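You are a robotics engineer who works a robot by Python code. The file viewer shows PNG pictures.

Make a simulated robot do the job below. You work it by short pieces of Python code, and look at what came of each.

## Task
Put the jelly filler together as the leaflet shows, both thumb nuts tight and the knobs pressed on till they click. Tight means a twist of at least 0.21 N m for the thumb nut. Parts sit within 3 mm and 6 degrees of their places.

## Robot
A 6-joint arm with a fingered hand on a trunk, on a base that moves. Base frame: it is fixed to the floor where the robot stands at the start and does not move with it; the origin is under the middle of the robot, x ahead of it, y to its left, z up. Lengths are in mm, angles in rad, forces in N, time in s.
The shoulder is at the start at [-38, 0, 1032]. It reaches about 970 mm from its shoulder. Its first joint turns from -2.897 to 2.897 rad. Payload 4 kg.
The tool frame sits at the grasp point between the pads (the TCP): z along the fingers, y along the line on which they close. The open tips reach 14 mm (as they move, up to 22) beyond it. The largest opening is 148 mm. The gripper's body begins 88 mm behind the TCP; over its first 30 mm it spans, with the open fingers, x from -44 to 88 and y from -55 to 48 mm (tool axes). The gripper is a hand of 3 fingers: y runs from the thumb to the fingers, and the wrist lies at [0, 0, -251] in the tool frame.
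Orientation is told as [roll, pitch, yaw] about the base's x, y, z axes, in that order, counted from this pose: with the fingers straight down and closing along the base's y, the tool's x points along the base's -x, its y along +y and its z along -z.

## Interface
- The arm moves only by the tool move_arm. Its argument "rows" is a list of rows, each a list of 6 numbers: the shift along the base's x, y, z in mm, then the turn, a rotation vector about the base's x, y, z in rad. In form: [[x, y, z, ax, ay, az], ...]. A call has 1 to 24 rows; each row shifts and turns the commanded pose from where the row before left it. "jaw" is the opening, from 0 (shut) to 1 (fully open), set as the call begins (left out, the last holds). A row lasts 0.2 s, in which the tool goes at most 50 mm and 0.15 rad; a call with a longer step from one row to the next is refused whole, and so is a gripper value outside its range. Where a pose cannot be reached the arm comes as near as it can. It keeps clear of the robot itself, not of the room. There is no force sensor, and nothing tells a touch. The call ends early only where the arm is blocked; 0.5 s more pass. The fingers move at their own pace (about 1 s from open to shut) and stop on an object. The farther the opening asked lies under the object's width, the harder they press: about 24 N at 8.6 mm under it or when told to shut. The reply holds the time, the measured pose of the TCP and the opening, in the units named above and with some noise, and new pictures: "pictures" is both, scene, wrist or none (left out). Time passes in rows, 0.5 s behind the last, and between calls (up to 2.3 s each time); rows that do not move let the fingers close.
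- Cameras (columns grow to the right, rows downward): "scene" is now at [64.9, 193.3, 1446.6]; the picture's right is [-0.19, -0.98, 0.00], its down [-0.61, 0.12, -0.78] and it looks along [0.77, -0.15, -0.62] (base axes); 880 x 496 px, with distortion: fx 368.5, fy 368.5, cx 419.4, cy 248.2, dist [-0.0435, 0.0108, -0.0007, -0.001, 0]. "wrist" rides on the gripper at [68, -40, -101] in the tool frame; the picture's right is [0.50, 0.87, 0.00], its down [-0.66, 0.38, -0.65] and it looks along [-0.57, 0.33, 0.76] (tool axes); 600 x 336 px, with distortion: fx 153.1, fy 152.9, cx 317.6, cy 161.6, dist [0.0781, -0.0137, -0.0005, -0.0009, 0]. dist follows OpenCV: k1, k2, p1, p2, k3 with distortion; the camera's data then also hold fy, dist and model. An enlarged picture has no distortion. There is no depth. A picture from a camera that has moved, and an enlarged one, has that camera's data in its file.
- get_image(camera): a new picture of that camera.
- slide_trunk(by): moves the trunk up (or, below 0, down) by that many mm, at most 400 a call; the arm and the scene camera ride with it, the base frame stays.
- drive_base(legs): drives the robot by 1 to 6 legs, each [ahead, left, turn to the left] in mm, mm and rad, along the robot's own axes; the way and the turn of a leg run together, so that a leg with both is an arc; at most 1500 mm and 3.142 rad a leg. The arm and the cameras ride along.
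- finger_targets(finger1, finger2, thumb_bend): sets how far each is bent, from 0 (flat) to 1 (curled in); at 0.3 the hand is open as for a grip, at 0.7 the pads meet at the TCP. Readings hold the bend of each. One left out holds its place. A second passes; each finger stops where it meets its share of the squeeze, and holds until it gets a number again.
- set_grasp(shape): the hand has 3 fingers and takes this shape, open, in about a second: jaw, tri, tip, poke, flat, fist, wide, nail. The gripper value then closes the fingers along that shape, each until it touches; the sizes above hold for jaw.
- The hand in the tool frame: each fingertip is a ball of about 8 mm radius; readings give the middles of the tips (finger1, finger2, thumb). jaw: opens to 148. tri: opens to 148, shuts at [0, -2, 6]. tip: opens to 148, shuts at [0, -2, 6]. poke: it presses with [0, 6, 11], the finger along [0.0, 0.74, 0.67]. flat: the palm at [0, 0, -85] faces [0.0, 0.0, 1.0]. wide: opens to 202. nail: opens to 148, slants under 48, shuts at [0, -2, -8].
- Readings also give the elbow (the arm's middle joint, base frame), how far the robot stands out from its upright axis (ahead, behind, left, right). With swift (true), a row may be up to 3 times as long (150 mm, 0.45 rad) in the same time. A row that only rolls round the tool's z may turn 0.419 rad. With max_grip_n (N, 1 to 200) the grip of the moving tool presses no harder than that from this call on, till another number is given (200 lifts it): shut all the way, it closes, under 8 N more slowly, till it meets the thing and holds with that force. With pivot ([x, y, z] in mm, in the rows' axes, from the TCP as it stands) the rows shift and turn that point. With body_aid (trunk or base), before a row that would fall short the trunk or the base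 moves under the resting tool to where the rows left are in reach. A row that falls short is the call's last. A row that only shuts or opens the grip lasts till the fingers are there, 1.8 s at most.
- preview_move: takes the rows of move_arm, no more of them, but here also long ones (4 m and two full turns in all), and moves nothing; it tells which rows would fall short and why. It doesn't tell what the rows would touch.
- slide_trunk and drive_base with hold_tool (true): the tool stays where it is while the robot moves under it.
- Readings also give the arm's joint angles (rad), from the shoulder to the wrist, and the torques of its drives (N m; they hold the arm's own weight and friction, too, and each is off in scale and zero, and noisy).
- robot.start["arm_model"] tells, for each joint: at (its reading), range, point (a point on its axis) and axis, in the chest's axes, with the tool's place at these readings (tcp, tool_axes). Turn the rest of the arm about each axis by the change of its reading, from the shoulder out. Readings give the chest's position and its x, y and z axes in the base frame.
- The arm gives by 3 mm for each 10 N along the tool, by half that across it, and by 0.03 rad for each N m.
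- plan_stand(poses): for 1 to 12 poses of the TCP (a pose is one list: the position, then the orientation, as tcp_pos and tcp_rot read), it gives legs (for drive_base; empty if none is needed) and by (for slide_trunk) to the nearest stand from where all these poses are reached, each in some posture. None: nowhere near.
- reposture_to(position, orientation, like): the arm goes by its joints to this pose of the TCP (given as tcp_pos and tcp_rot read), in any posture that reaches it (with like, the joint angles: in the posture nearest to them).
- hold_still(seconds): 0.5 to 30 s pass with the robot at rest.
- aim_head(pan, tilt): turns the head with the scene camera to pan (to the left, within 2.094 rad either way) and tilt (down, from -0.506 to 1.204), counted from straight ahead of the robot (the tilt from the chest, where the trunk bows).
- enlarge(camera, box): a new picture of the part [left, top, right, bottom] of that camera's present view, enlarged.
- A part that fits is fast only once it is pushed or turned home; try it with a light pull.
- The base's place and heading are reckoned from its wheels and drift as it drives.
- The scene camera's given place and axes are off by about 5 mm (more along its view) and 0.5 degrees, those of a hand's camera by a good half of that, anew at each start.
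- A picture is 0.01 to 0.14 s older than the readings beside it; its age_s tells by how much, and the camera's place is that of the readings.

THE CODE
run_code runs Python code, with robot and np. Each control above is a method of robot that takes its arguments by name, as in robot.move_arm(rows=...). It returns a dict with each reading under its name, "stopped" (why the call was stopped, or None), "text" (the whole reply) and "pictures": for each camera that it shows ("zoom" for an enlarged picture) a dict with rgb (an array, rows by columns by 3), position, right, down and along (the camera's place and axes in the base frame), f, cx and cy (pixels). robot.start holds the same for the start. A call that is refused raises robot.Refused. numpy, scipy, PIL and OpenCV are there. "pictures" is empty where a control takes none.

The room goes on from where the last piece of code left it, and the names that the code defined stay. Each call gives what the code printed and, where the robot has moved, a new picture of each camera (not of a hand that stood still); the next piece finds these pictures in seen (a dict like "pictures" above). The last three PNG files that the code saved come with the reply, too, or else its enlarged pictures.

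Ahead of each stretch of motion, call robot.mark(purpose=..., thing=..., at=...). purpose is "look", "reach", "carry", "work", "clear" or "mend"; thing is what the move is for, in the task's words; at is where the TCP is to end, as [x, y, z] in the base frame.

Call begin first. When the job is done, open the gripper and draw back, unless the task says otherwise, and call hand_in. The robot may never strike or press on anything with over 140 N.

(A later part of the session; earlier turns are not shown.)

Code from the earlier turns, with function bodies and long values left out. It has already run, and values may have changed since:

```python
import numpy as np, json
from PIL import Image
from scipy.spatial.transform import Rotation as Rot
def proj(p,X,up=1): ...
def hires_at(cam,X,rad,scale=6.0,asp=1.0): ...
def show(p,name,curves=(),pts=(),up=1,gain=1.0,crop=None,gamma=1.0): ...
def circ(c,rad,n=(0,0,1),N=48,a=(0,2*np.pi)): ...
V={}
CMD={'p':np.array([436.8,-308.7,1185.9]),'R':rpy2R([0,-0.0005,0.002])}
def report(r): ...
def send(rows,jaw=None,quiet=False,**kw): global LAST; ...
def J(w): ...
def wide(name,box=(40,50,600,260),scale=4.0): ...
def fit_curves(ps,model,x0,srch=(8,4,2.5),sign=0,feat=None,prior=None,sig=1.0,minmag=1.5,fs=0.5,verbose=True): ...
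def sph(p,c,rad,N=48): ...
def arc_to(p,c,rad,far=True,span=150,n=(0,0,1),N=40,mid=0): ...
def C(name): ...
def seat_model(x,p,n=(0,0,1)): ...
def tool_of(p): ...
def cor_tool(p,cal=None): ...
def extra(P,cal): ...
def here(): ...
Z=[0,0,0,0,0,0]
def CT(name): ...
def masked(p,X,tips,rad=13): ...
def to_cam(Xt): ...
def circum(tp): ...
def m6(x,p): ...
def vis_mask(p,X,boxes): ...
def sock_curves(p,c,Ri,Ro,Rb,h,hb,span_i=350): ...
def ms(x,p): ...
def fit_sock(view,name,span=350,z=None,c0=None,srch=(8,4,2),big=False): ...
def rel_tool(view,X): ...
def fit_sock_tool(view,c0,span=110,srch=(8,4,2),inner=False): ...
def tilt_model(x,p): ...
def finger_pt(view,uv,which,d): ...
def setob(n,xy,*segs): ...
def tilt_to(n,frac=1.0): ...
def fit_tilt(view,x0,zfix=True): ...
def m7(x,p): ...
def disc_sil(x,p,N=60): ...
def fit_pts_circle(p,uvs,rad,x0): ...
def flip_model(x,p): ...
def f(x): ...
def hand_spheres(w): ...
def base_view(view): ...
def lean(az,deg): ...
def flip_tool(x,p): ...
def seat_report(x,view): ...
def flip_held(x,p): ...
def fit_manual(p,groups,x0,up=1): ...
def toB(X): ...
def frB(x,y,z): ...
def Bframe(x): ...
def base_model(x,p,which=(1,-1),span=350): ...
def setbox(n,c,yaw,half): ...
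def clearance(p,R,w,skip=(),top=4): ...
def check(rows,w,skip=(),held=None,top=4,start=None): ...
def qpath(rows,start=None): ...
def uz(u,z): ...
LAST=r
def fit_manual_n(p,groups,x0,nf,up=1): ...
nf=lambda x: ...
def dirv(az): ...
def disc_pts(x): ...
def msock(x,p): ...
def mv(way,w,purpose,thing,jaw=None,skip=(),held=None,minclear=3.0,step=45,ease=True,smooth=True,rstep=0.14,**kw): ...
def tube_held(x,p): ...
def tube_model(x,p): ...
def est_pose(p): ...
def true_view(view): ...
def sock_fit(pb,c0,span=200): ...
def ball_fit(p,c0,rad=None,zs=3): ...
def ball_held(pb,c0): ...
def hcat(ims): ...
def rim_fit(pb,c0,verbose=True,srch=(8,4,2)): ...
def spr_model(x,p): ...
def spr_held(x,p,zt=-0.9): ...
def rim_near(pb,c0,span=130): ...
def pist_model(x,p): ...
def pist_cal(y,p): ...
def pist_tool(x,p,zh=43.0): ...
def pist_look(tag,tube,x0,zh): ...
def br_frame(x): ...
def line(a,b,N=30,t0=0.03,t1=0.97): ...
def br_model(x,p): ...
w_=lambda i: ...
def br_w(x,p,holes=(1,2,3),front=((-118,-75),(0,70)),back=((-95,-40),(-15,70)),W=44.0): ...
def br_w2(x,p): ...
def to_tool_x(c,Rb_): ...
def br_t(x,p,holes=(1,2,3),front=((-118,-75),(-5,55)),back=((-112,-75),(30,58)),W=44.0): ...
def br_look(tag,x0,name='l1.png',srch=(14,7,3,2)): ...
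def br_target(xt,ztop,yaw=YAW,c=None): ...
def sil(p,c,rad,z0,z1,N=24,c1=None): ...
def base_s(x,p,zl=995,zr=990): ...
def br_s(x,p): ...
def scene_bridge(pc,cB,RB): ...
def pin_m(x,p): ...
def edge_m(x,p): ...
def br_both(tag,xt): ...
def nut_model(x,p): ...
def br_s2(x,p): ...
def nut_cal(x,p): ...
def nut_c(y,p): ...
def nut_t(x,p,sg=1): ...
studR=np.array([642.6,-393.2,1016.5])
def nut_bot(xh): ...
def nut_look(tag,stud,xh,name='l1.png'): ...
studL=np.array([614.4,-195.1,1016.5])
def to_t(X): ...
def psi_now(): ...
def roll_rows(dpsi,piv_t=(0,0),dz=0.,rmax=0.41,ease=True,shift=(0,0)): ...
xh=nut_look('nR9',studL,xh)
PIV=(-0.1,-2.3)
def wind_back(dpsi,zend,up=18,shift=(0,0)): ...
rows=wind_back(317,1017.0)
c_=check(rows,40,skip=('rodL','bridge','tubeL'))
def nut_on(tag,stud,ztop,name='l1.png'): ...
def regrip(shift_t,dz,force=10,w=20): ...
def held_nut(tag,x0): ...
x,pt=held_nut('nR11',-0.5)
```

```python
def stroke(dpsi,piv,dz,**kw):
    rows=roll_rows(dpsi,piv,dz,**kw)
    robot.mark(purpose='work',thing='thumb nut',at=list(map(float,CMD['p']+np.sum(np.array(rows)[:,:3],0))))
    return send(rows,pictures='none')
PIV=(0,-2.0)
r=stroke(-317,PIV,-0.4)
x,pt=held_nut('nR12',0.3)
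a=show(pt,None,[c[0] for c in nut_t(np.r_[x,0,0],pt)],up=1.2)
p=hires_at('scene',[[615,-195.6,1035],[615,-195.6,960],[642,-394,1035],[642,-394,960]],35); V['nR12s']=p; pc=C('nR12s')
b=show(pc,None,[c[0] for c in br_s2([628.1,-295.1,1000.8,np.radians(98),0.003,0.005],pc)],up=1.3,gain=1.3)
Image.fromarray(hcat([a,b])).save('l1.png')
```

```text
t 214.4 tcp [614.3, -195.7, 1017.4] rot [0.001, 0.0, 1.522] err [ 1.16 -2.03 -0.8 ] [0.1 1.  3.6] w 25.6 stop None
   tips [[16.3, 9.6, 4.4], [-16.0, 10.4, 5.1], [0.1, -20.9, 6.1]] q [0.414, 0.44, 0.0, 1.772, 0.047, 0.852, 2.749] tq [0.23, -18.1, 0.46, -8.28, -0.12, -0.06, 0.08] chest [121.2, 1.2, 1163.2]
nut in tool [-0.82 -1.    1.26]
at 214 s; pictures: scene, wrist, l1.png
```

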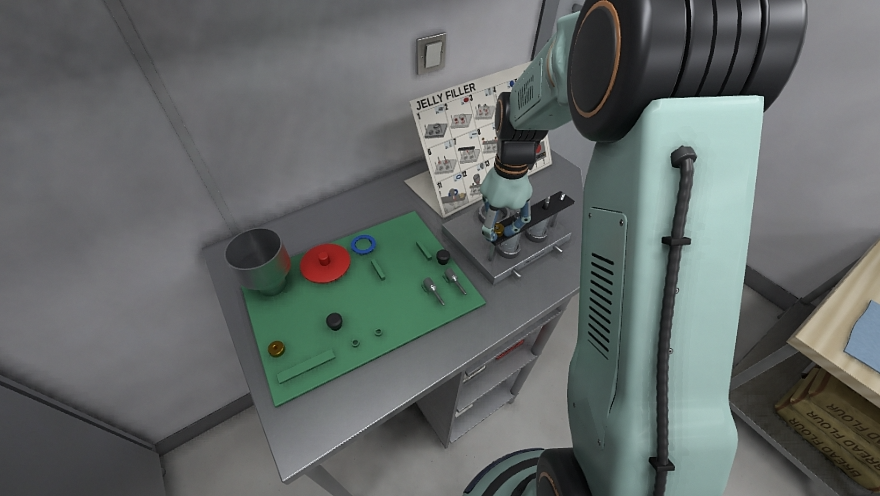

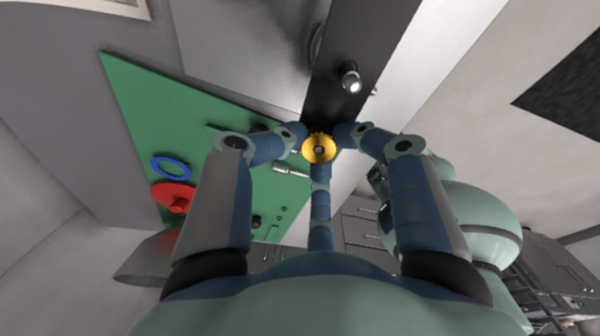

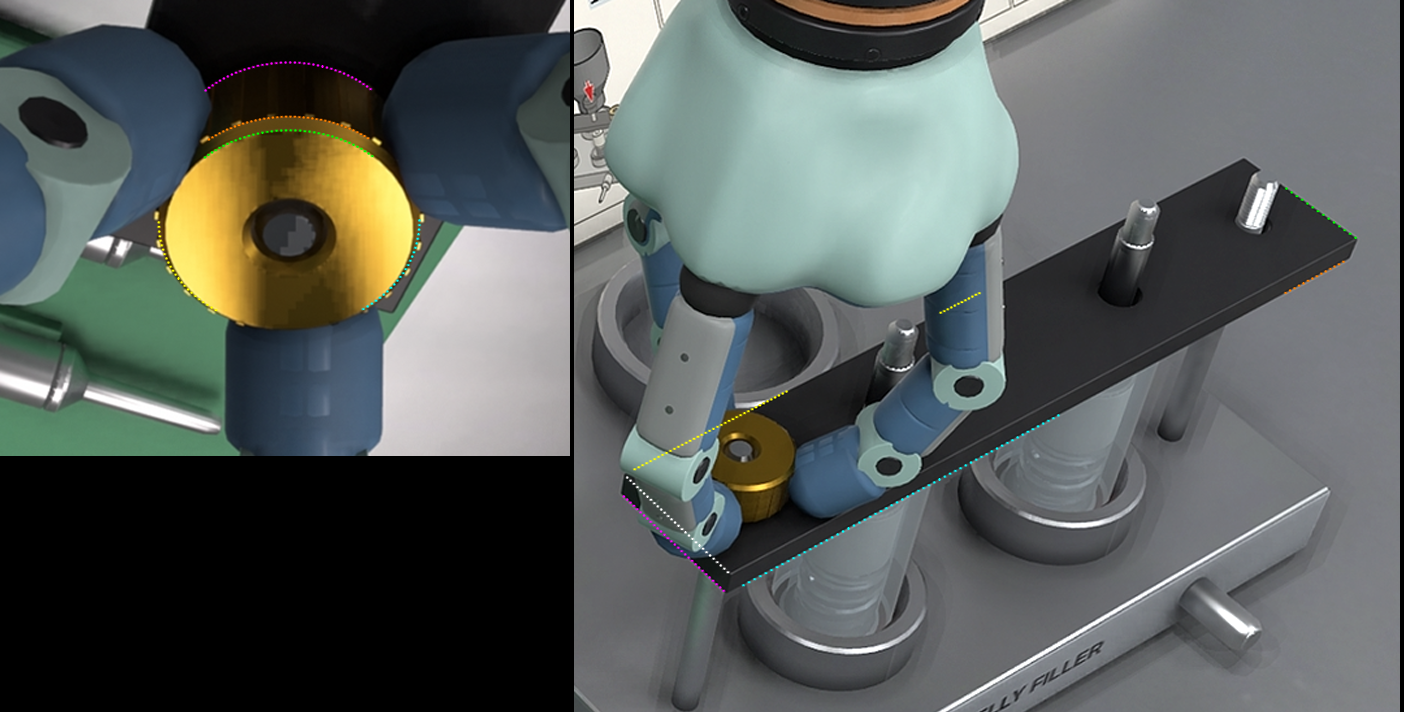

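```python
def cycle_back(tag,stud,ztop,zend,dpsi=317,skip=('rodL','bridge','tubeL'),shift=(0,0),up=19):
    rows=wind_back(dpsi,zend,up=up,shift=shift)
    c_=check(rows,40,skip=skip); assert c_>1
    robot.mark(purpose='work',thing='thumb nut',at=list(map(float,CMD['p']+np.sum(np.array(rows)[:,:3],0))))
    r=send([Z]+rows,jaw=J(40),pictures='none')
    return nut_on(tag,stud,ztop)
xn=cycle_back('nR13',studL,1016.4,1017.8)
```

```text
clear: [(4.2, 'prodL', 'f1', 3), (74.3, 'sockL', 'th', 16), (83.6, 'prodR', 'f1', 3), (89.8, 'tubeR', 'f1', 3)]
t 219.1 tcp [613.2, -194.1, 1019.4] rot [0.005, -0.002, 0.774] err [-0.55 -1.77  1.6 ] [5.  2.  6.1] w 40.8 stop None
   tips [[23.9, 14.1, 5.5], [-24.0, 13.9, 6.8], [-0.7, -28.3, 6.0]] q [0.414, 0.436, 0.0, 1.768, 0.051, 0.862, -2.786] tq [0.76, -16.19, 0.64, -6.64, -0.1, 0.04, 0.1] chest [120.9, 1.3, 1163.2]
  fit [ 615.46 -195.52 1017.01] n 155 / 168 med 0.21 inl 0.92
nut top [ 615.46 -195.52 1017.01] T [ 613.6  -194.41 1019.41] in tool [-0.55 -2.11  2.39]
at 219 s; pictures: scene, wrist, l1.png
```

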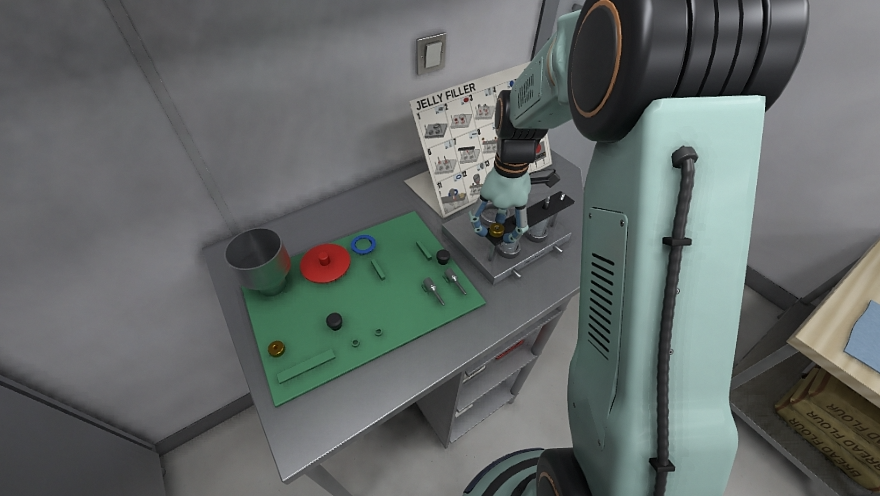

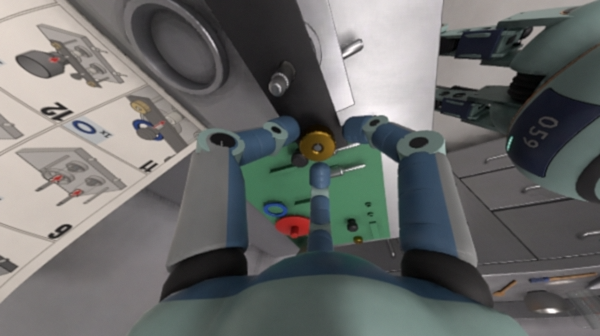

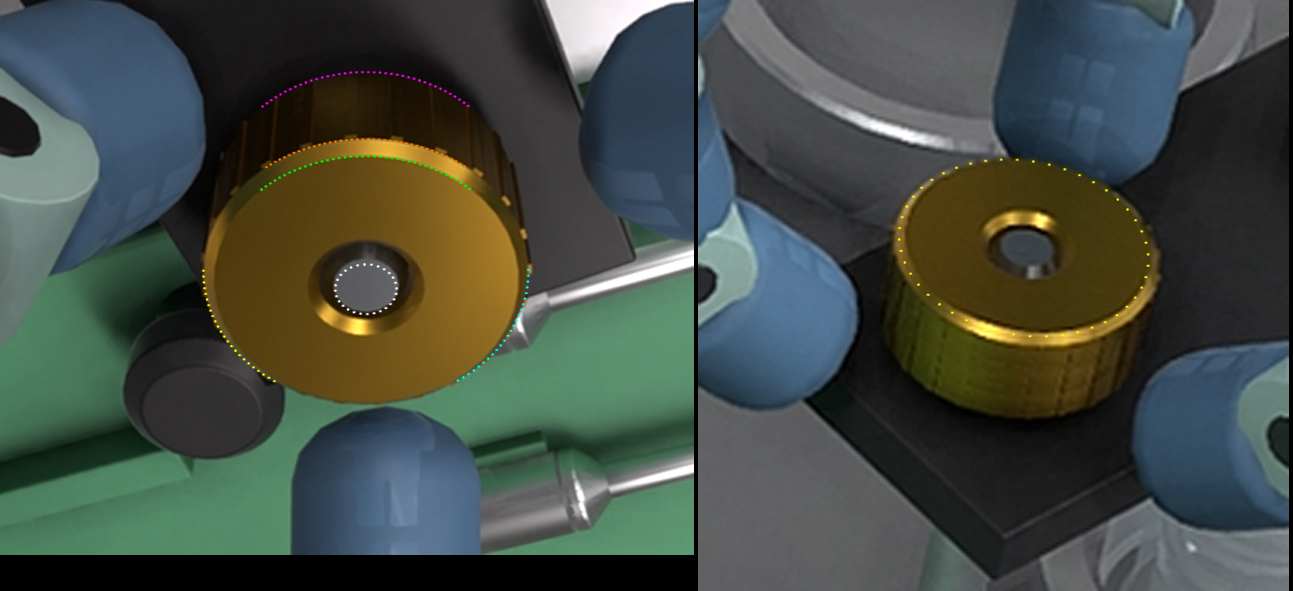

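```python
c0=regrip((0,0),-2.2)
x,pt=held_nut('nR14',0.3)
PIV=tuple((x[:2]+c0)/2); print(PIV)
r=stroke(-317,PIV,-0.9)
def after_stroke(tag,z0):
    x,pt=held_nut(tag,z0)
    a=show(pt,None,[c[0] for c in nut_t(np.r_[x,0,0],pt)],up=1.2)
    p=hires_at('scene',[[615,-195.6,1035],[615,-195.6,960],[642,-394,1035],[642,-394,960]],35); V[tag+'s']=p; pc=C(tag+'s')
    b=show(pc,None,[c[0] for c in br_s2([628.1,-295.1,1000.8,np.radians(98),0.003,0.005],pc)[1:6]],up=1.3,gain=1.3)
    Image.fromarray(hcat([a,b])).save('l1.png'); return x
x=after_stroke('nR15',0.5)
```

```text
t 220.0 tcp [613.6, -194.9, 1017.9] rot [0.003, -0.001, 0.77] err [-0.15 -2.57  2.3 ] [2.9 1.4 2.1] w 27.2 stop None
   tips [[17.8, 9.8, 5.3], [-16.7, 10.8, 6.8], [-0.8, -23.1, 6.5]] q [0.414, 0.44, 0.0, 1.77, 0.051, 0.857, -2.784] tq [0.41, -16.0, 0.62, -6.25, -0.24, -0.07, 0.12] chest [120.9, 1.5, 1163.2]
grip centre (array([ 0.19, -1.95]), np.float64(21.168732516162322))
nut in tool [-0.53 -2.11  0.91]
(np.float64(-0.16532040229088862), np.float64(-2.031881269472808))
t 223.5 tcp [615.3, -195.8, 1015.4] rot [-0.005, -0.003, 1.519] err [ 2.06 -2.06  0.7 ] [ 2.7 -5.1  0.6] w 26.4 stop None
   tips [[15.3, 9.6, 4.1], [-14.8, 10.4, 5.5], [0.9, -21.0, 6.1]] q [0.415, 0.44, 0.0, 1.777, 0.054, 0.843, 2.745] tq [0.51, -15.34, 0.66, -6.11, -0.23, 0.2, 0.07] chest [120.9, 1.4, 1163.2]
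nut in tool [-0.66 -1.06  1.14]
at 224 s; pictures: scene, wrist, l1.png
```

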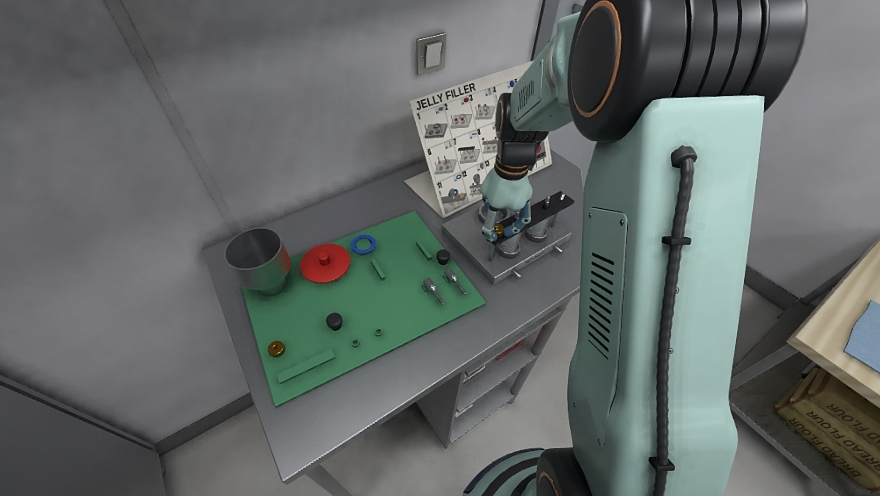

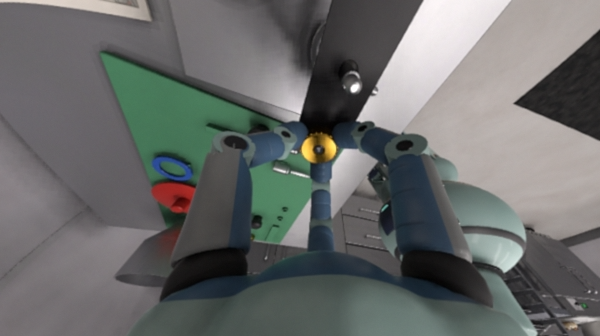

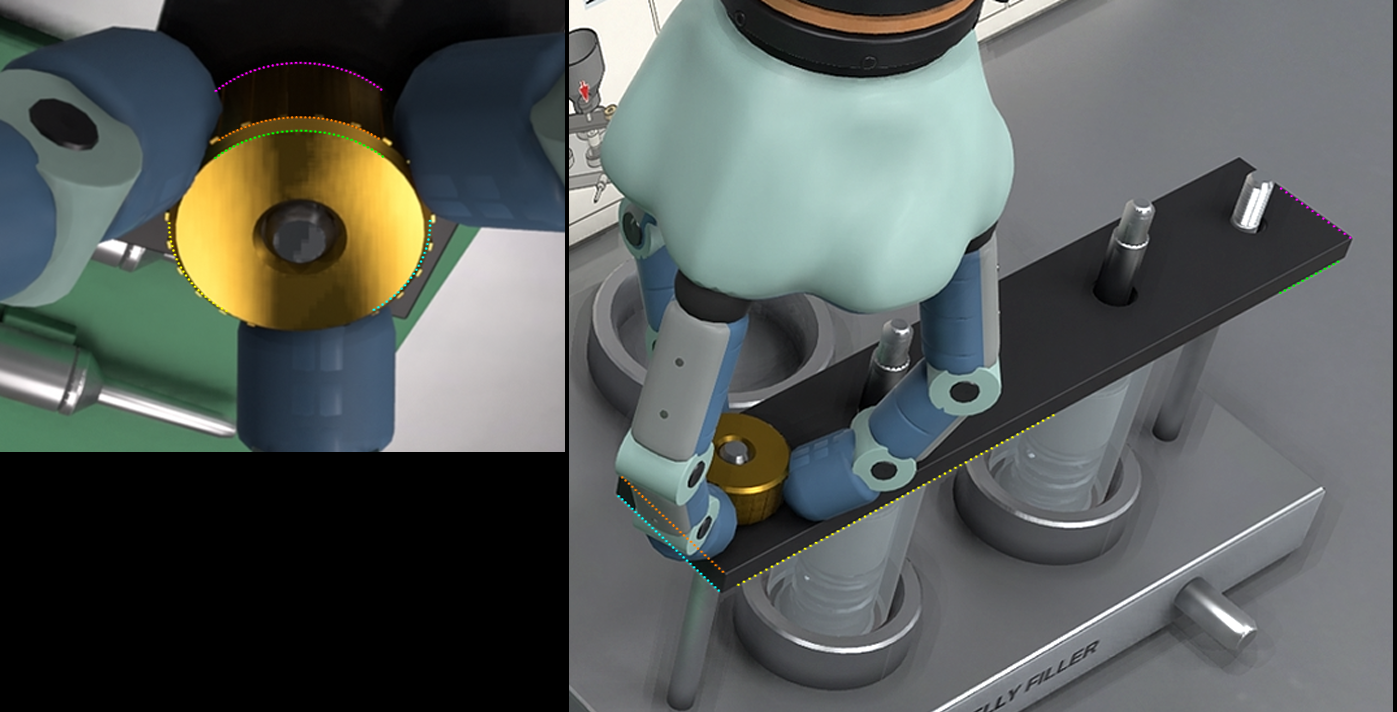

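```python
PIV=(-0.3,-1.6)
xn=cycle_back('nR16',studL,1015.3,1016.0,up=21)
```

```text
clear: [(3.2, 'prodL', 'f1', 3), (72.5, 'sockL', 'th', 16), (83.2, 'prodR', 'f1', 3), (89.2, 'tubeR', 'f1', 3)]
t 228.1 tcp [615.0, -195.1, 1016.4] rot [0.001, -0.001, 0.775] err [ 1.47 -2.52  0.4 ] [ 1.4 -0.   7.1] w 41.4 stop None
   tips [[24.1, 14.0, 5.6], [-24.2, 14.2, 4.7], [0.4, -28.4, 5.4]] q [0.412, 0.442, 0.0, 1.772, 0.049, 0.853, -2.787] tq [0.35, -16.34, 0.63, -6.18, -0.08, -0.07, 0.13] chest [121.0, 1.2, 1163.2]
  fit [ 615.92 -195.12 1015.57] n 156 / 168 med 0.21 inl 0.96
nut top [ 615.92 -195.12 1015.57] T [ 614.32 -194.64 1016.18] in tool [-0.81 -1.46  0.61]
at 228 s; pictures: scene, wrist, l1.png
```

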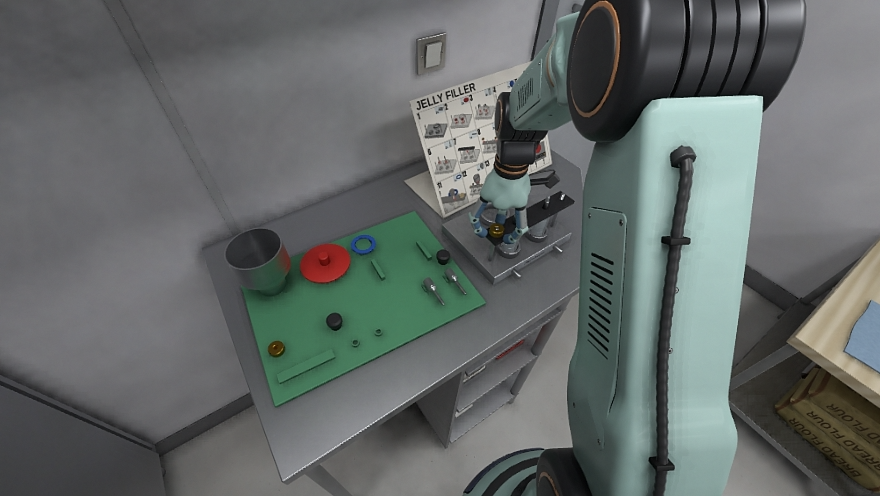

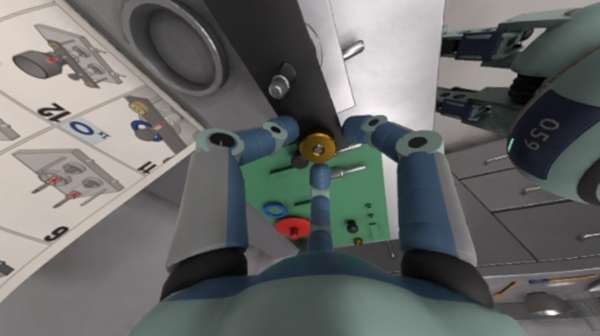

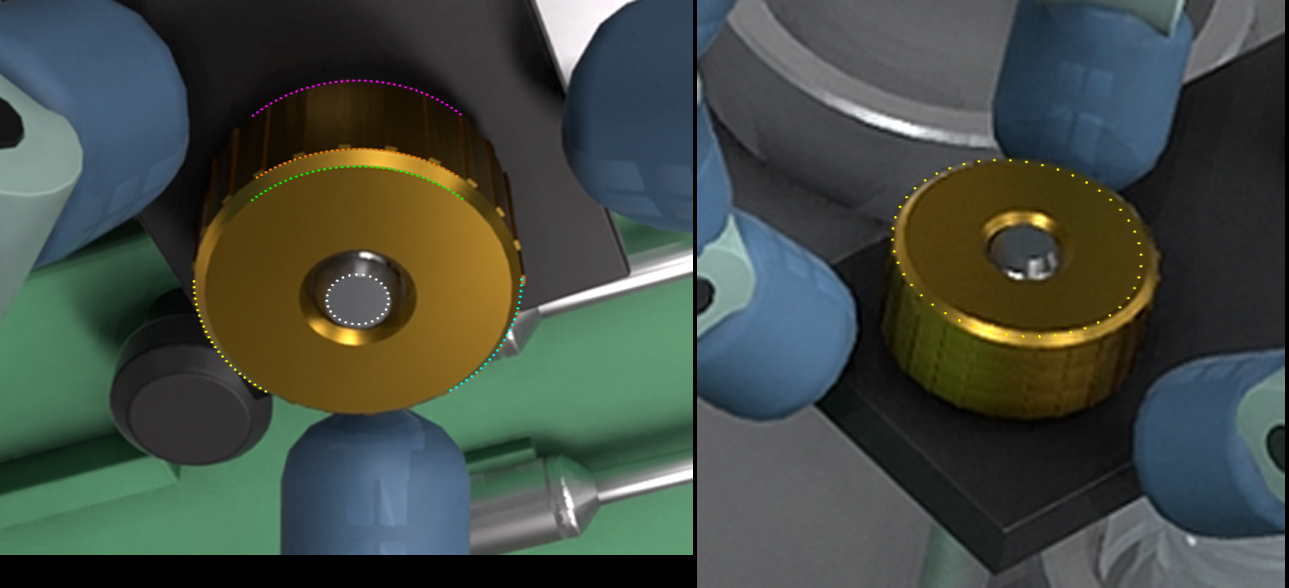

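```python
c0=regrip((0,0),0,force=14,w=16)
x,pt=held_nut('nR17',0.5)
PIV=tuple((x[:2]+c0)/2); print(PIV)
r=stroke(-195,PIV,-0.4)
x=after_stroke('nR18',0.8)
```

```text
t 229.0 tcp [614.3, -194.9, 1014.1] rot [0.001, -0.002, 0.773] err [ 0.77 -2.32 -1.9 ] [ 2.1 -0.7  5.1] w 28.6 stop None
   tips [[15.2, 9.6, 3.7], [-16.8, 10.7, 3.5], [0.1, -20.5, 5.2]] q [0.412, 0.442, 0.0, 1.773, 0.049, 0.85, -2.786] tq [-0.28, -17.04, 0.56, -6.82, 0.08, 0.15, 0.07] chest [121.2, 1.0, 1163.1]
grip centre (array([-1.18, -1.02]), np.float64(19.523892120086003))
nut in tool [-0.91 -1.17 -0.16]
(np.float64(-1.0492280309725415), np.float64(-1.0946877983142835))
t 231.4 tcp [617.6, -196.3, 1015.2] rot [0.003, -0.001, -2.634] err [ 1.11 -3.21 -0.4 ] [-3.1 -0.6  1.4] w 28.3 stop None
   tips [[16.1, 9.7, 5.0], [-17.2, 10.0, 4.9], [0.1, -20.5, 5.2]] q [0.408, 0.447, 0.0, 1.765, 0.038, 0.85, 0.632] tq [-1.39, -18.61, 0.58, -7.35, 0.61, 0.27, 0.12] chest [121.3, 1.3, 1163.1]
nut in tool [-1.3  -0.92  0.71]
at 231 s; pictures: scene, wrist, l1.png
```

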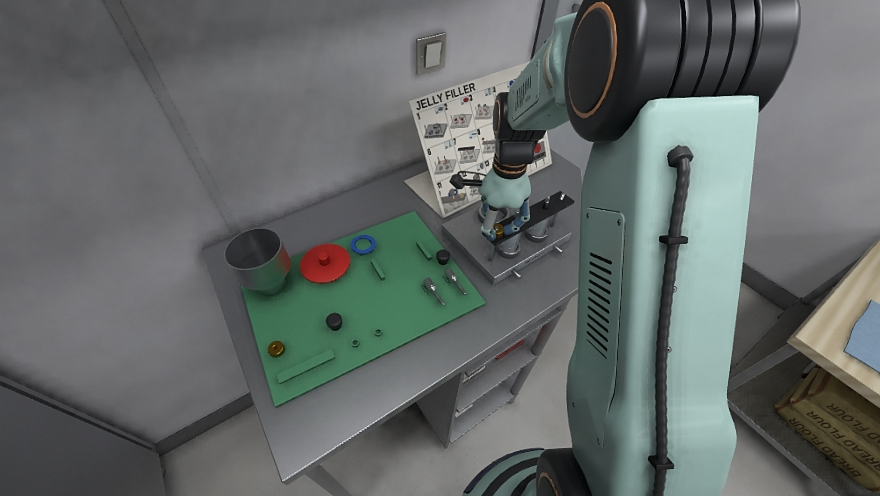

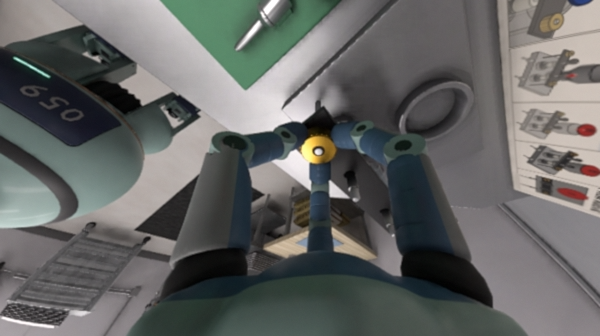

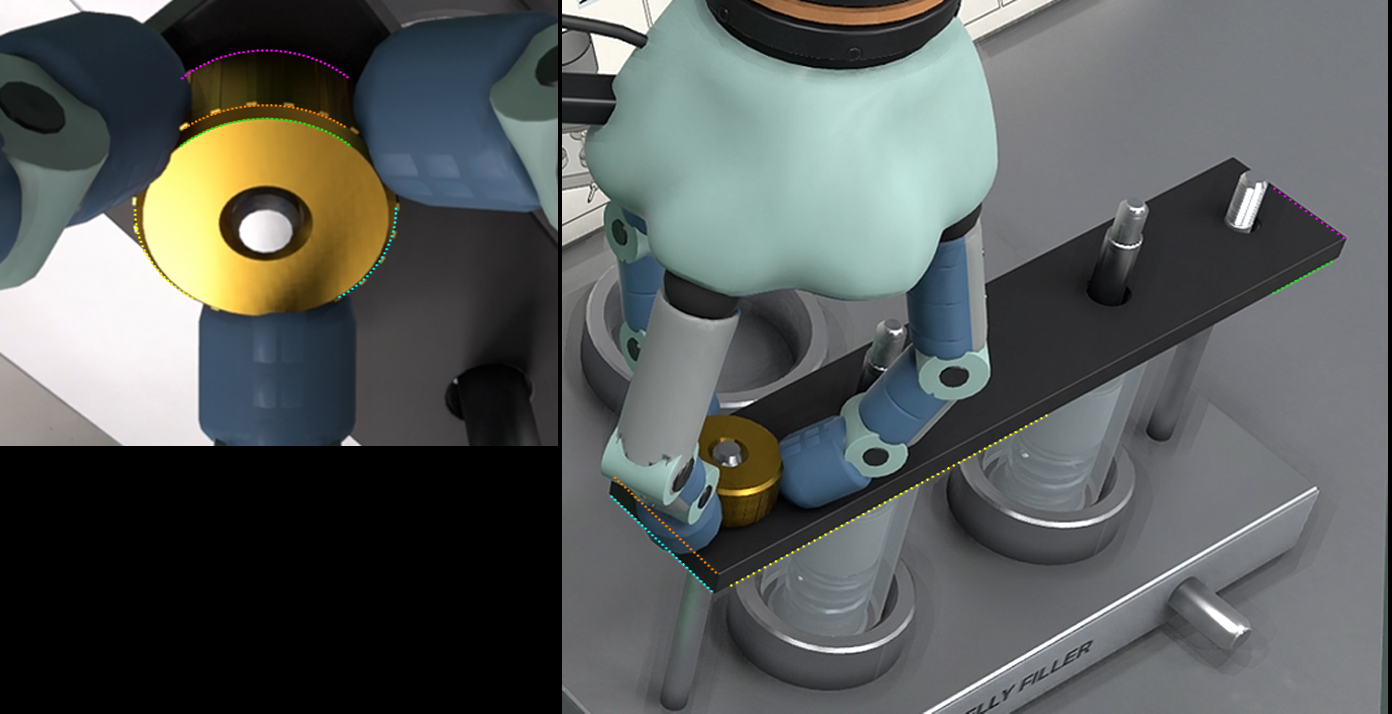

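```python
r=stroke(-122,(-1.1,-0.9),-0.7,shift=(-0.3,0.4))
x=after_stroke('nR19',0.8)
```

```text
t 233.2 tcp [613.4, -194.7, 1015.9] rot [-0.003, -0.002, 1.52] err [-0.44 -1.22  1.  ] [ 1.8 -3.1  1.6] w 28.4 stop None
   tips [[16.1, 9.7, 5.0], [-17.2, 10.3, 4.5], [0.1, -20.5, 5.2]] q [0.415, 0.442, 0.0, 1.773, 0.052, 0.846, 2.744] tq [0.41, -18.8, 0.63, -8.04, 0.11, -0.28, 0.1] chest [121.2, 1.7, 1163.1]
nut in tool [-1.52 -1.    1.98]
at 233 s; pictures: scene, wrist, l1.png
```

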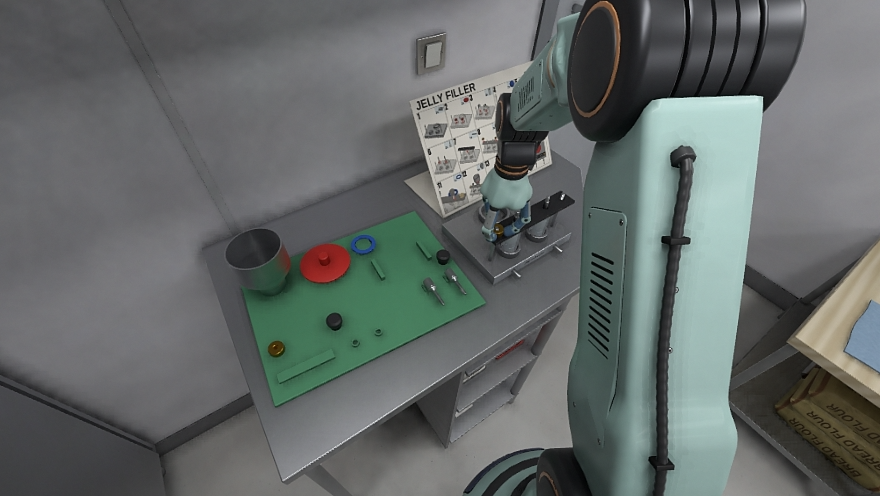

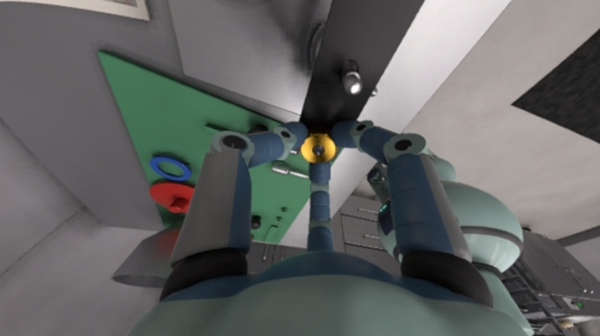

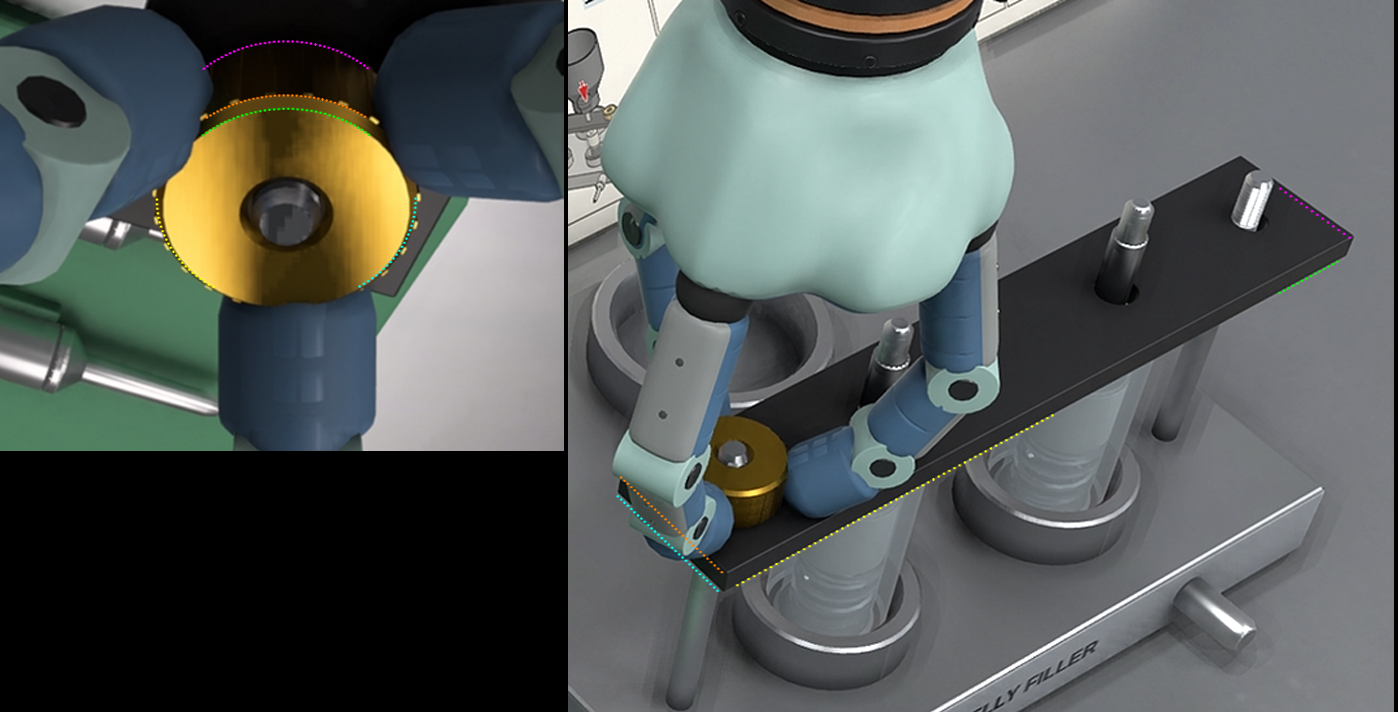

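```python
def br_s3(x,p):
    c,Rb=br_frame(x); P=lambda u,v,w: c+Rb@np.array([u,v,w]); o={'closed':False}; W=44;out=[]
    out.append((line(P(-118,W/2,-7.7),P(118,W/2,-7.7),90),o)); out.append((line(P(120,0,-7.7),P(120,W/2,-7.7),14),o)); out.append((line(P(-120,-W/2+16,-0.3),P(-120,W/2,-0.3),20),o))
    out.append((line(P(-118,-W/2,-0.3),P(-65,-W/2,-0.3),30),o))
    return out
ims=[]
for tag in ('nR12s','nR15s','nR18s','nR19s'):
    pc=C(tag)
    xB=fit_curves(pc,lambda y,p:base_s(np.r_[y,3.98,913.0,26.56],p,965,965),[628.2,-294.4,np.radians(98.1)],srch=(5,3,2),fs=0.7,verbose=False)
    y=fit_curves(pc,lambda y,p:br_s3(np.r_[y[:2],1000.8,y[2],y[3],0.003],p),[628.1,-295,np.radians(98),0.002],srch=(4,3,2),verbose=False)
    print(tag,'base',xB[:2].round(2),np.degrees(xB[2]).round(2),'bridge-base',(y[:2]-xB[:2]).round(2),'yaw',np.degrees(y[2]-xB[2]).round(2),'pitch',np.degrees(y[3]).round(2))
    for st in (studR,studL):
        uv=proj(pc,[np.r_[st[:2],1003]],4)[0].astype(int); h=130 if st is studR else 170
        ims.append(show(pc,None,up=4,gain=1.6,gamma=0.8,crop=(uv[0]-170,uv[1]-h-20,uv[0]+170,uv[1]+h)))
Image.fromarray(np.vstack([hcat(ims[0::2]),hcat(ims[1::2])])).save('l1.png')
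```

```text
nR12s base [ 628.09 -294.16] 98.05 bridge-base [ 0.13 -0.97] yaw -0.13 pitch 0.19
nR15s base [ 628.12 -294.29] 98.04 bridge-base [ 0.14 -0.96] yaw -0.13 pitch 0.34
nR18s base [ 628.23 -294.46] 98.02 bridge-base [ 0.11 -0.96] yaw -0.13 pitch 0.34
nR19s base [ 628.2  -294.31] 98.04 bridge-base [ 0.36 -2.01] yaw -0.11 pitch 0.35
at 233 s; pictures: l1.png
```

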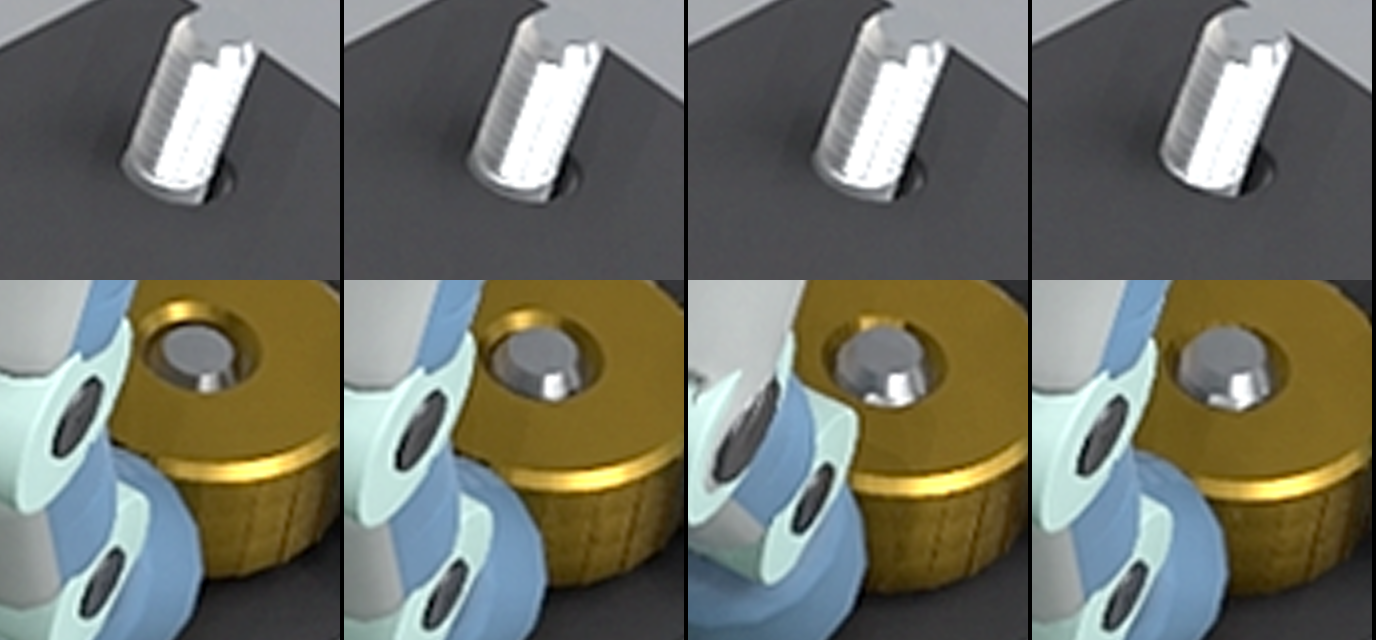

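```python
PIV=(-1.0,-1.2)
xn=cycle_back('nR20',studL,1014.4,1015.9,up=21)
```

```text
clear: [(3.8, 'prodL', 'f1', 3), (72.4, 'sockL', 'th', 16), (83.8, 'prodR', 'f1', 3), (89.7, 'tubeR', 'f1', 3)]
t 237.8 tcp [613.5, -193.4, 1017.2] rot [0.001, 0.0, 0.77] err [-0.03 -1.02  1.3 ] [0.7 0.7 2.1] w 39.0 stop None
   tips [[24.6, 13.3, 6.7], [-24.6, 14.1, 6.2], [0.6, -28.0, 6.1]] q [0.412, 0.436, 0.0, 1.777, 0.045, 0.85, -2.78] tq [0.5, -15.87, 0.29, -6.09, -0.05, -0.1, 0.12] chest [120.6, 2.5, 1162.3]
  fit [ 615.83 -195.51 1014.8 ] n 149 / 168 med 0.23 inl 0.98
nut top [ 615.83 -195.51 1014.8 ] T [ 613.12 -194.11 1016.89] in tool [-0.97 -2.89  2.09]
at 238 s; pictures: scene, wrist, l1.png
```

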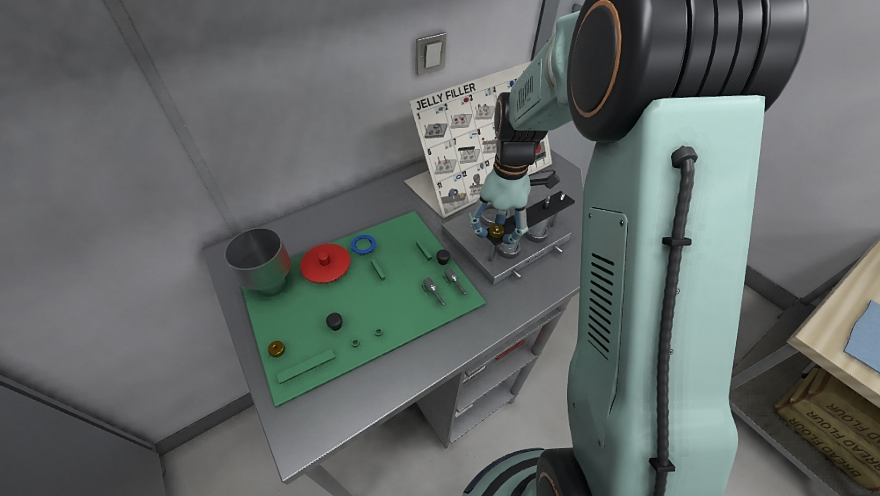

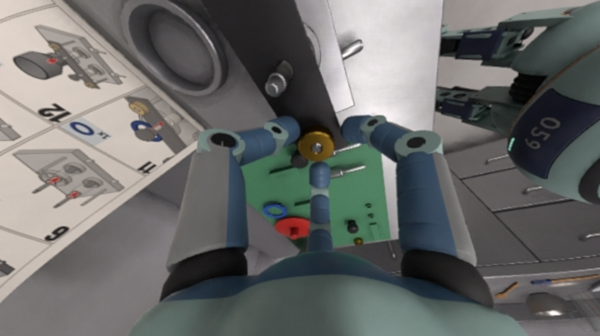

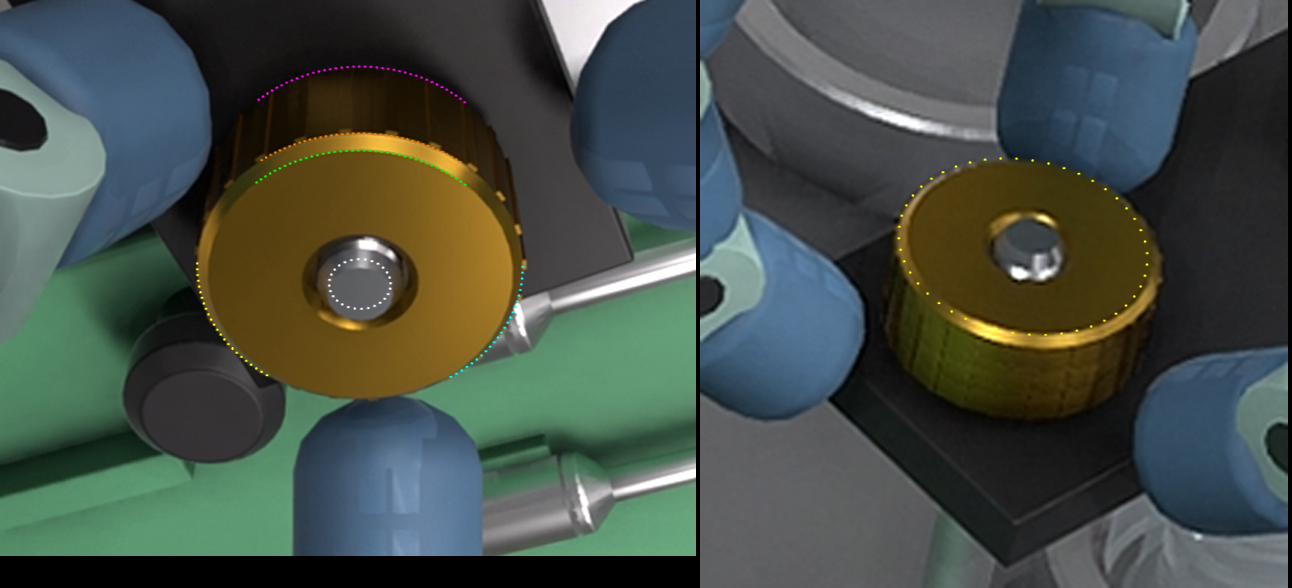

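```python
c0=regrip((-0.3,-0.7),-0.8,force=14,w=16)
x,pt=held_nut('nR21',1.0)
PIV=tuple((x[:2]+c0)/2); print(PIV)
r=stroke(-105,PIV,-0.4)
x=after_stroke('nR22',1.2)
def br_state(tag):
    pc=C(tag)
    xB=fit_curves(pc,lambda y,p:base_s(np.r_[y,3.98,913.0,26.56],p,965,965),[628.2,-294.4,np.radians(98.1)],srch=(5,3,2),fs=0.7,verbose=False)
    y=fit_curves(pc,lambda y,p:br_s3(np.r_[y[:2],1000.8,y[2],y[3],0.003],p),[628.1,-295,np.radians(98),0.002],srch=(6,3,2),verbose=False)
    print(tag,'base',xB[:2].round(2),np.degrees(xB[2]).round(2),'bridge-base',(y[:2]-xB[:2]).round(2),'yaw',np.degrees(y[2]-xB[2]).round(2),'pitch',np.degrees(y[3]).round(2))
br_state('nR22s')
```

```text
t 238.7 tcp [614.8, -194.4, 1016.9] rot [-0.001, 0.002, 0.769] err [ 0.57 -1.73  1.8 ] [-2.1  0.7  1.1] w 29.4 stop None
   tips [[16.3, 9.8, 3.3], [-16.5, 10.2, 4.3], [-0.1, -21.5, 5.3]] q [0.41, 0.44, 0.0, 1.773, 0.045, 0.85, -2.777] tq [0.26, -15.88, 0.55, -6.64, -0.12, -0.15, 0.12] chest [120.6, 2.6, 1162.3]
grip centre (array([-0.24, -1.48]), np.float64(20.02033079176388))
nut in tool [-0.5  -1.82  1.74]
(np.float64(-0.3680770396185675), np.float64(-1.652555982957938))
t 240.4 tcp [618.3, -193.5, 1015.8] rot [-0.003, -0.002, -1.062] err [ 1.39 -1.02  1.1 ] [-3.2  1.6  2.6] w 29.3 stop None
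   tips [[16.4, 9.1, 3.9], [-15.1, 10.3, 4.3], [-0.1, -21.5, 5.3]] q [0.405, 0.447, 0.0, 1.761, 0.04, 0.855, -0.937] tq [-1.26, -17.11, 0.76, -7.42, 0.31, 0.04, 0.09] chest [120.5, 2.3, 1162.3]
nut in tool [-0.14 -1.96  1.36]
nR22s base [ 628.05 -294.34] 98.04 bridge-base [ 0.2 -1.8] yaw -0.1 pitch 0.32
at 240 s; pictures: scene, wrist, l1.png
```

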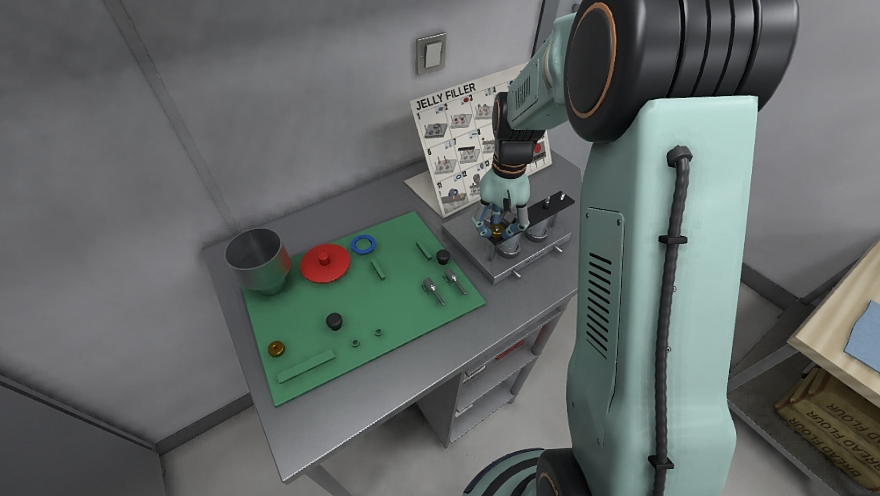

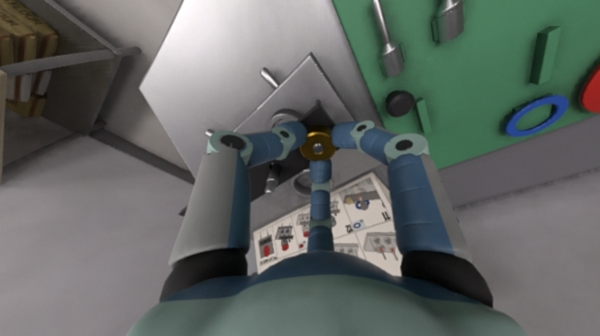

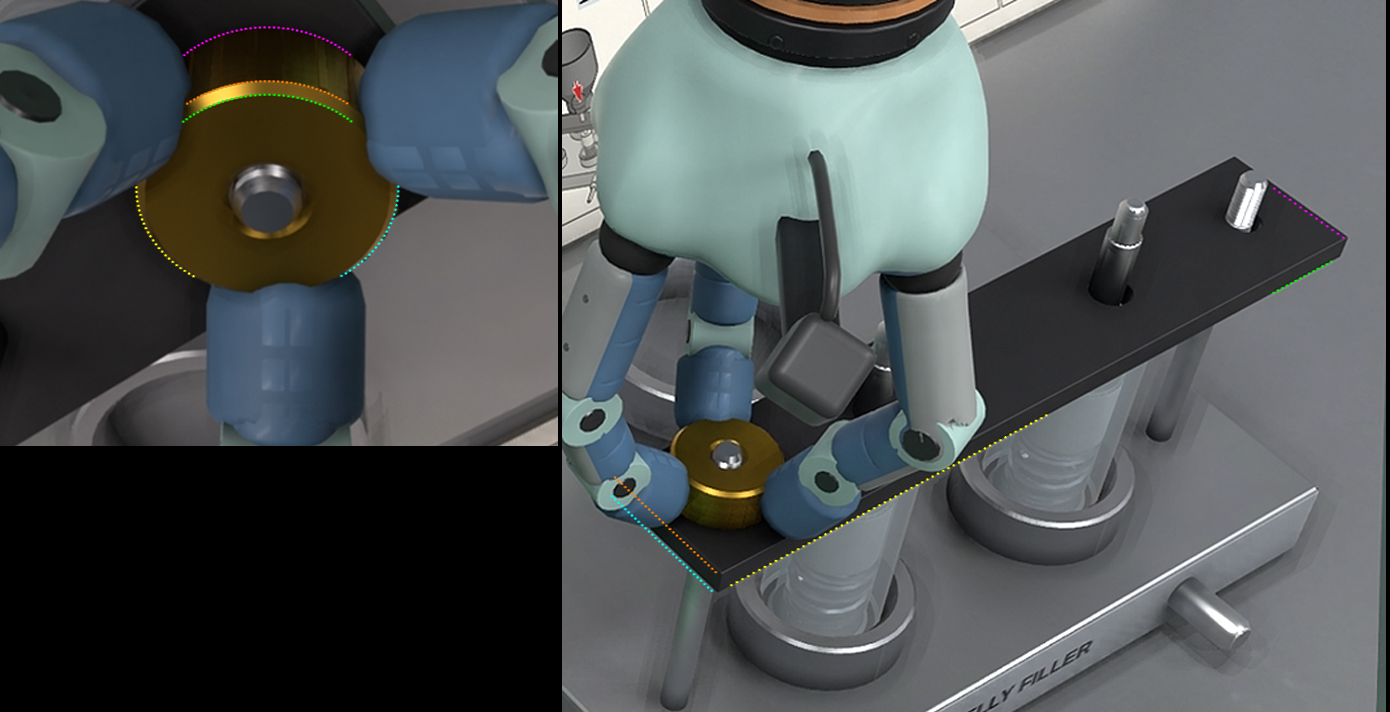

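```python
r=stroke(-110,(-0.2,-1.8),-0.4)
x=after_stroke('nR23',1.2); br_state('nR23s')
```

```text
t 242.1 tcp [616.0, -197.4, 1015.5] rot [-0.004, 0.001, -2.981] err [ 0.08 -2.12  1.2 ] [ 4.1 -0.4  3.5] w 29.2 stop None
   tips [[16.3, 8.9, 4.7], [-16.8, 9.3, 6.0], [-0.1, -21.5, 5.3]] q [0.417, 0.449, 0.0, 1.761, 0.051, 0.857, 0.963] tq [0.27, -16.6, 0.69, -7.02, -0.03, 0.27, 0.06] chest [120.8, 2.3, 1162.3]
nut in tool [-0.39 -2.13  2.06]
nR23s base [ 628.22 -294.33] 98.04 bridge-base [ 0.22 -1.83] yaw -0.11 pitch 0.33
at 242 s; pictures: scene, wrist, l1.png
```

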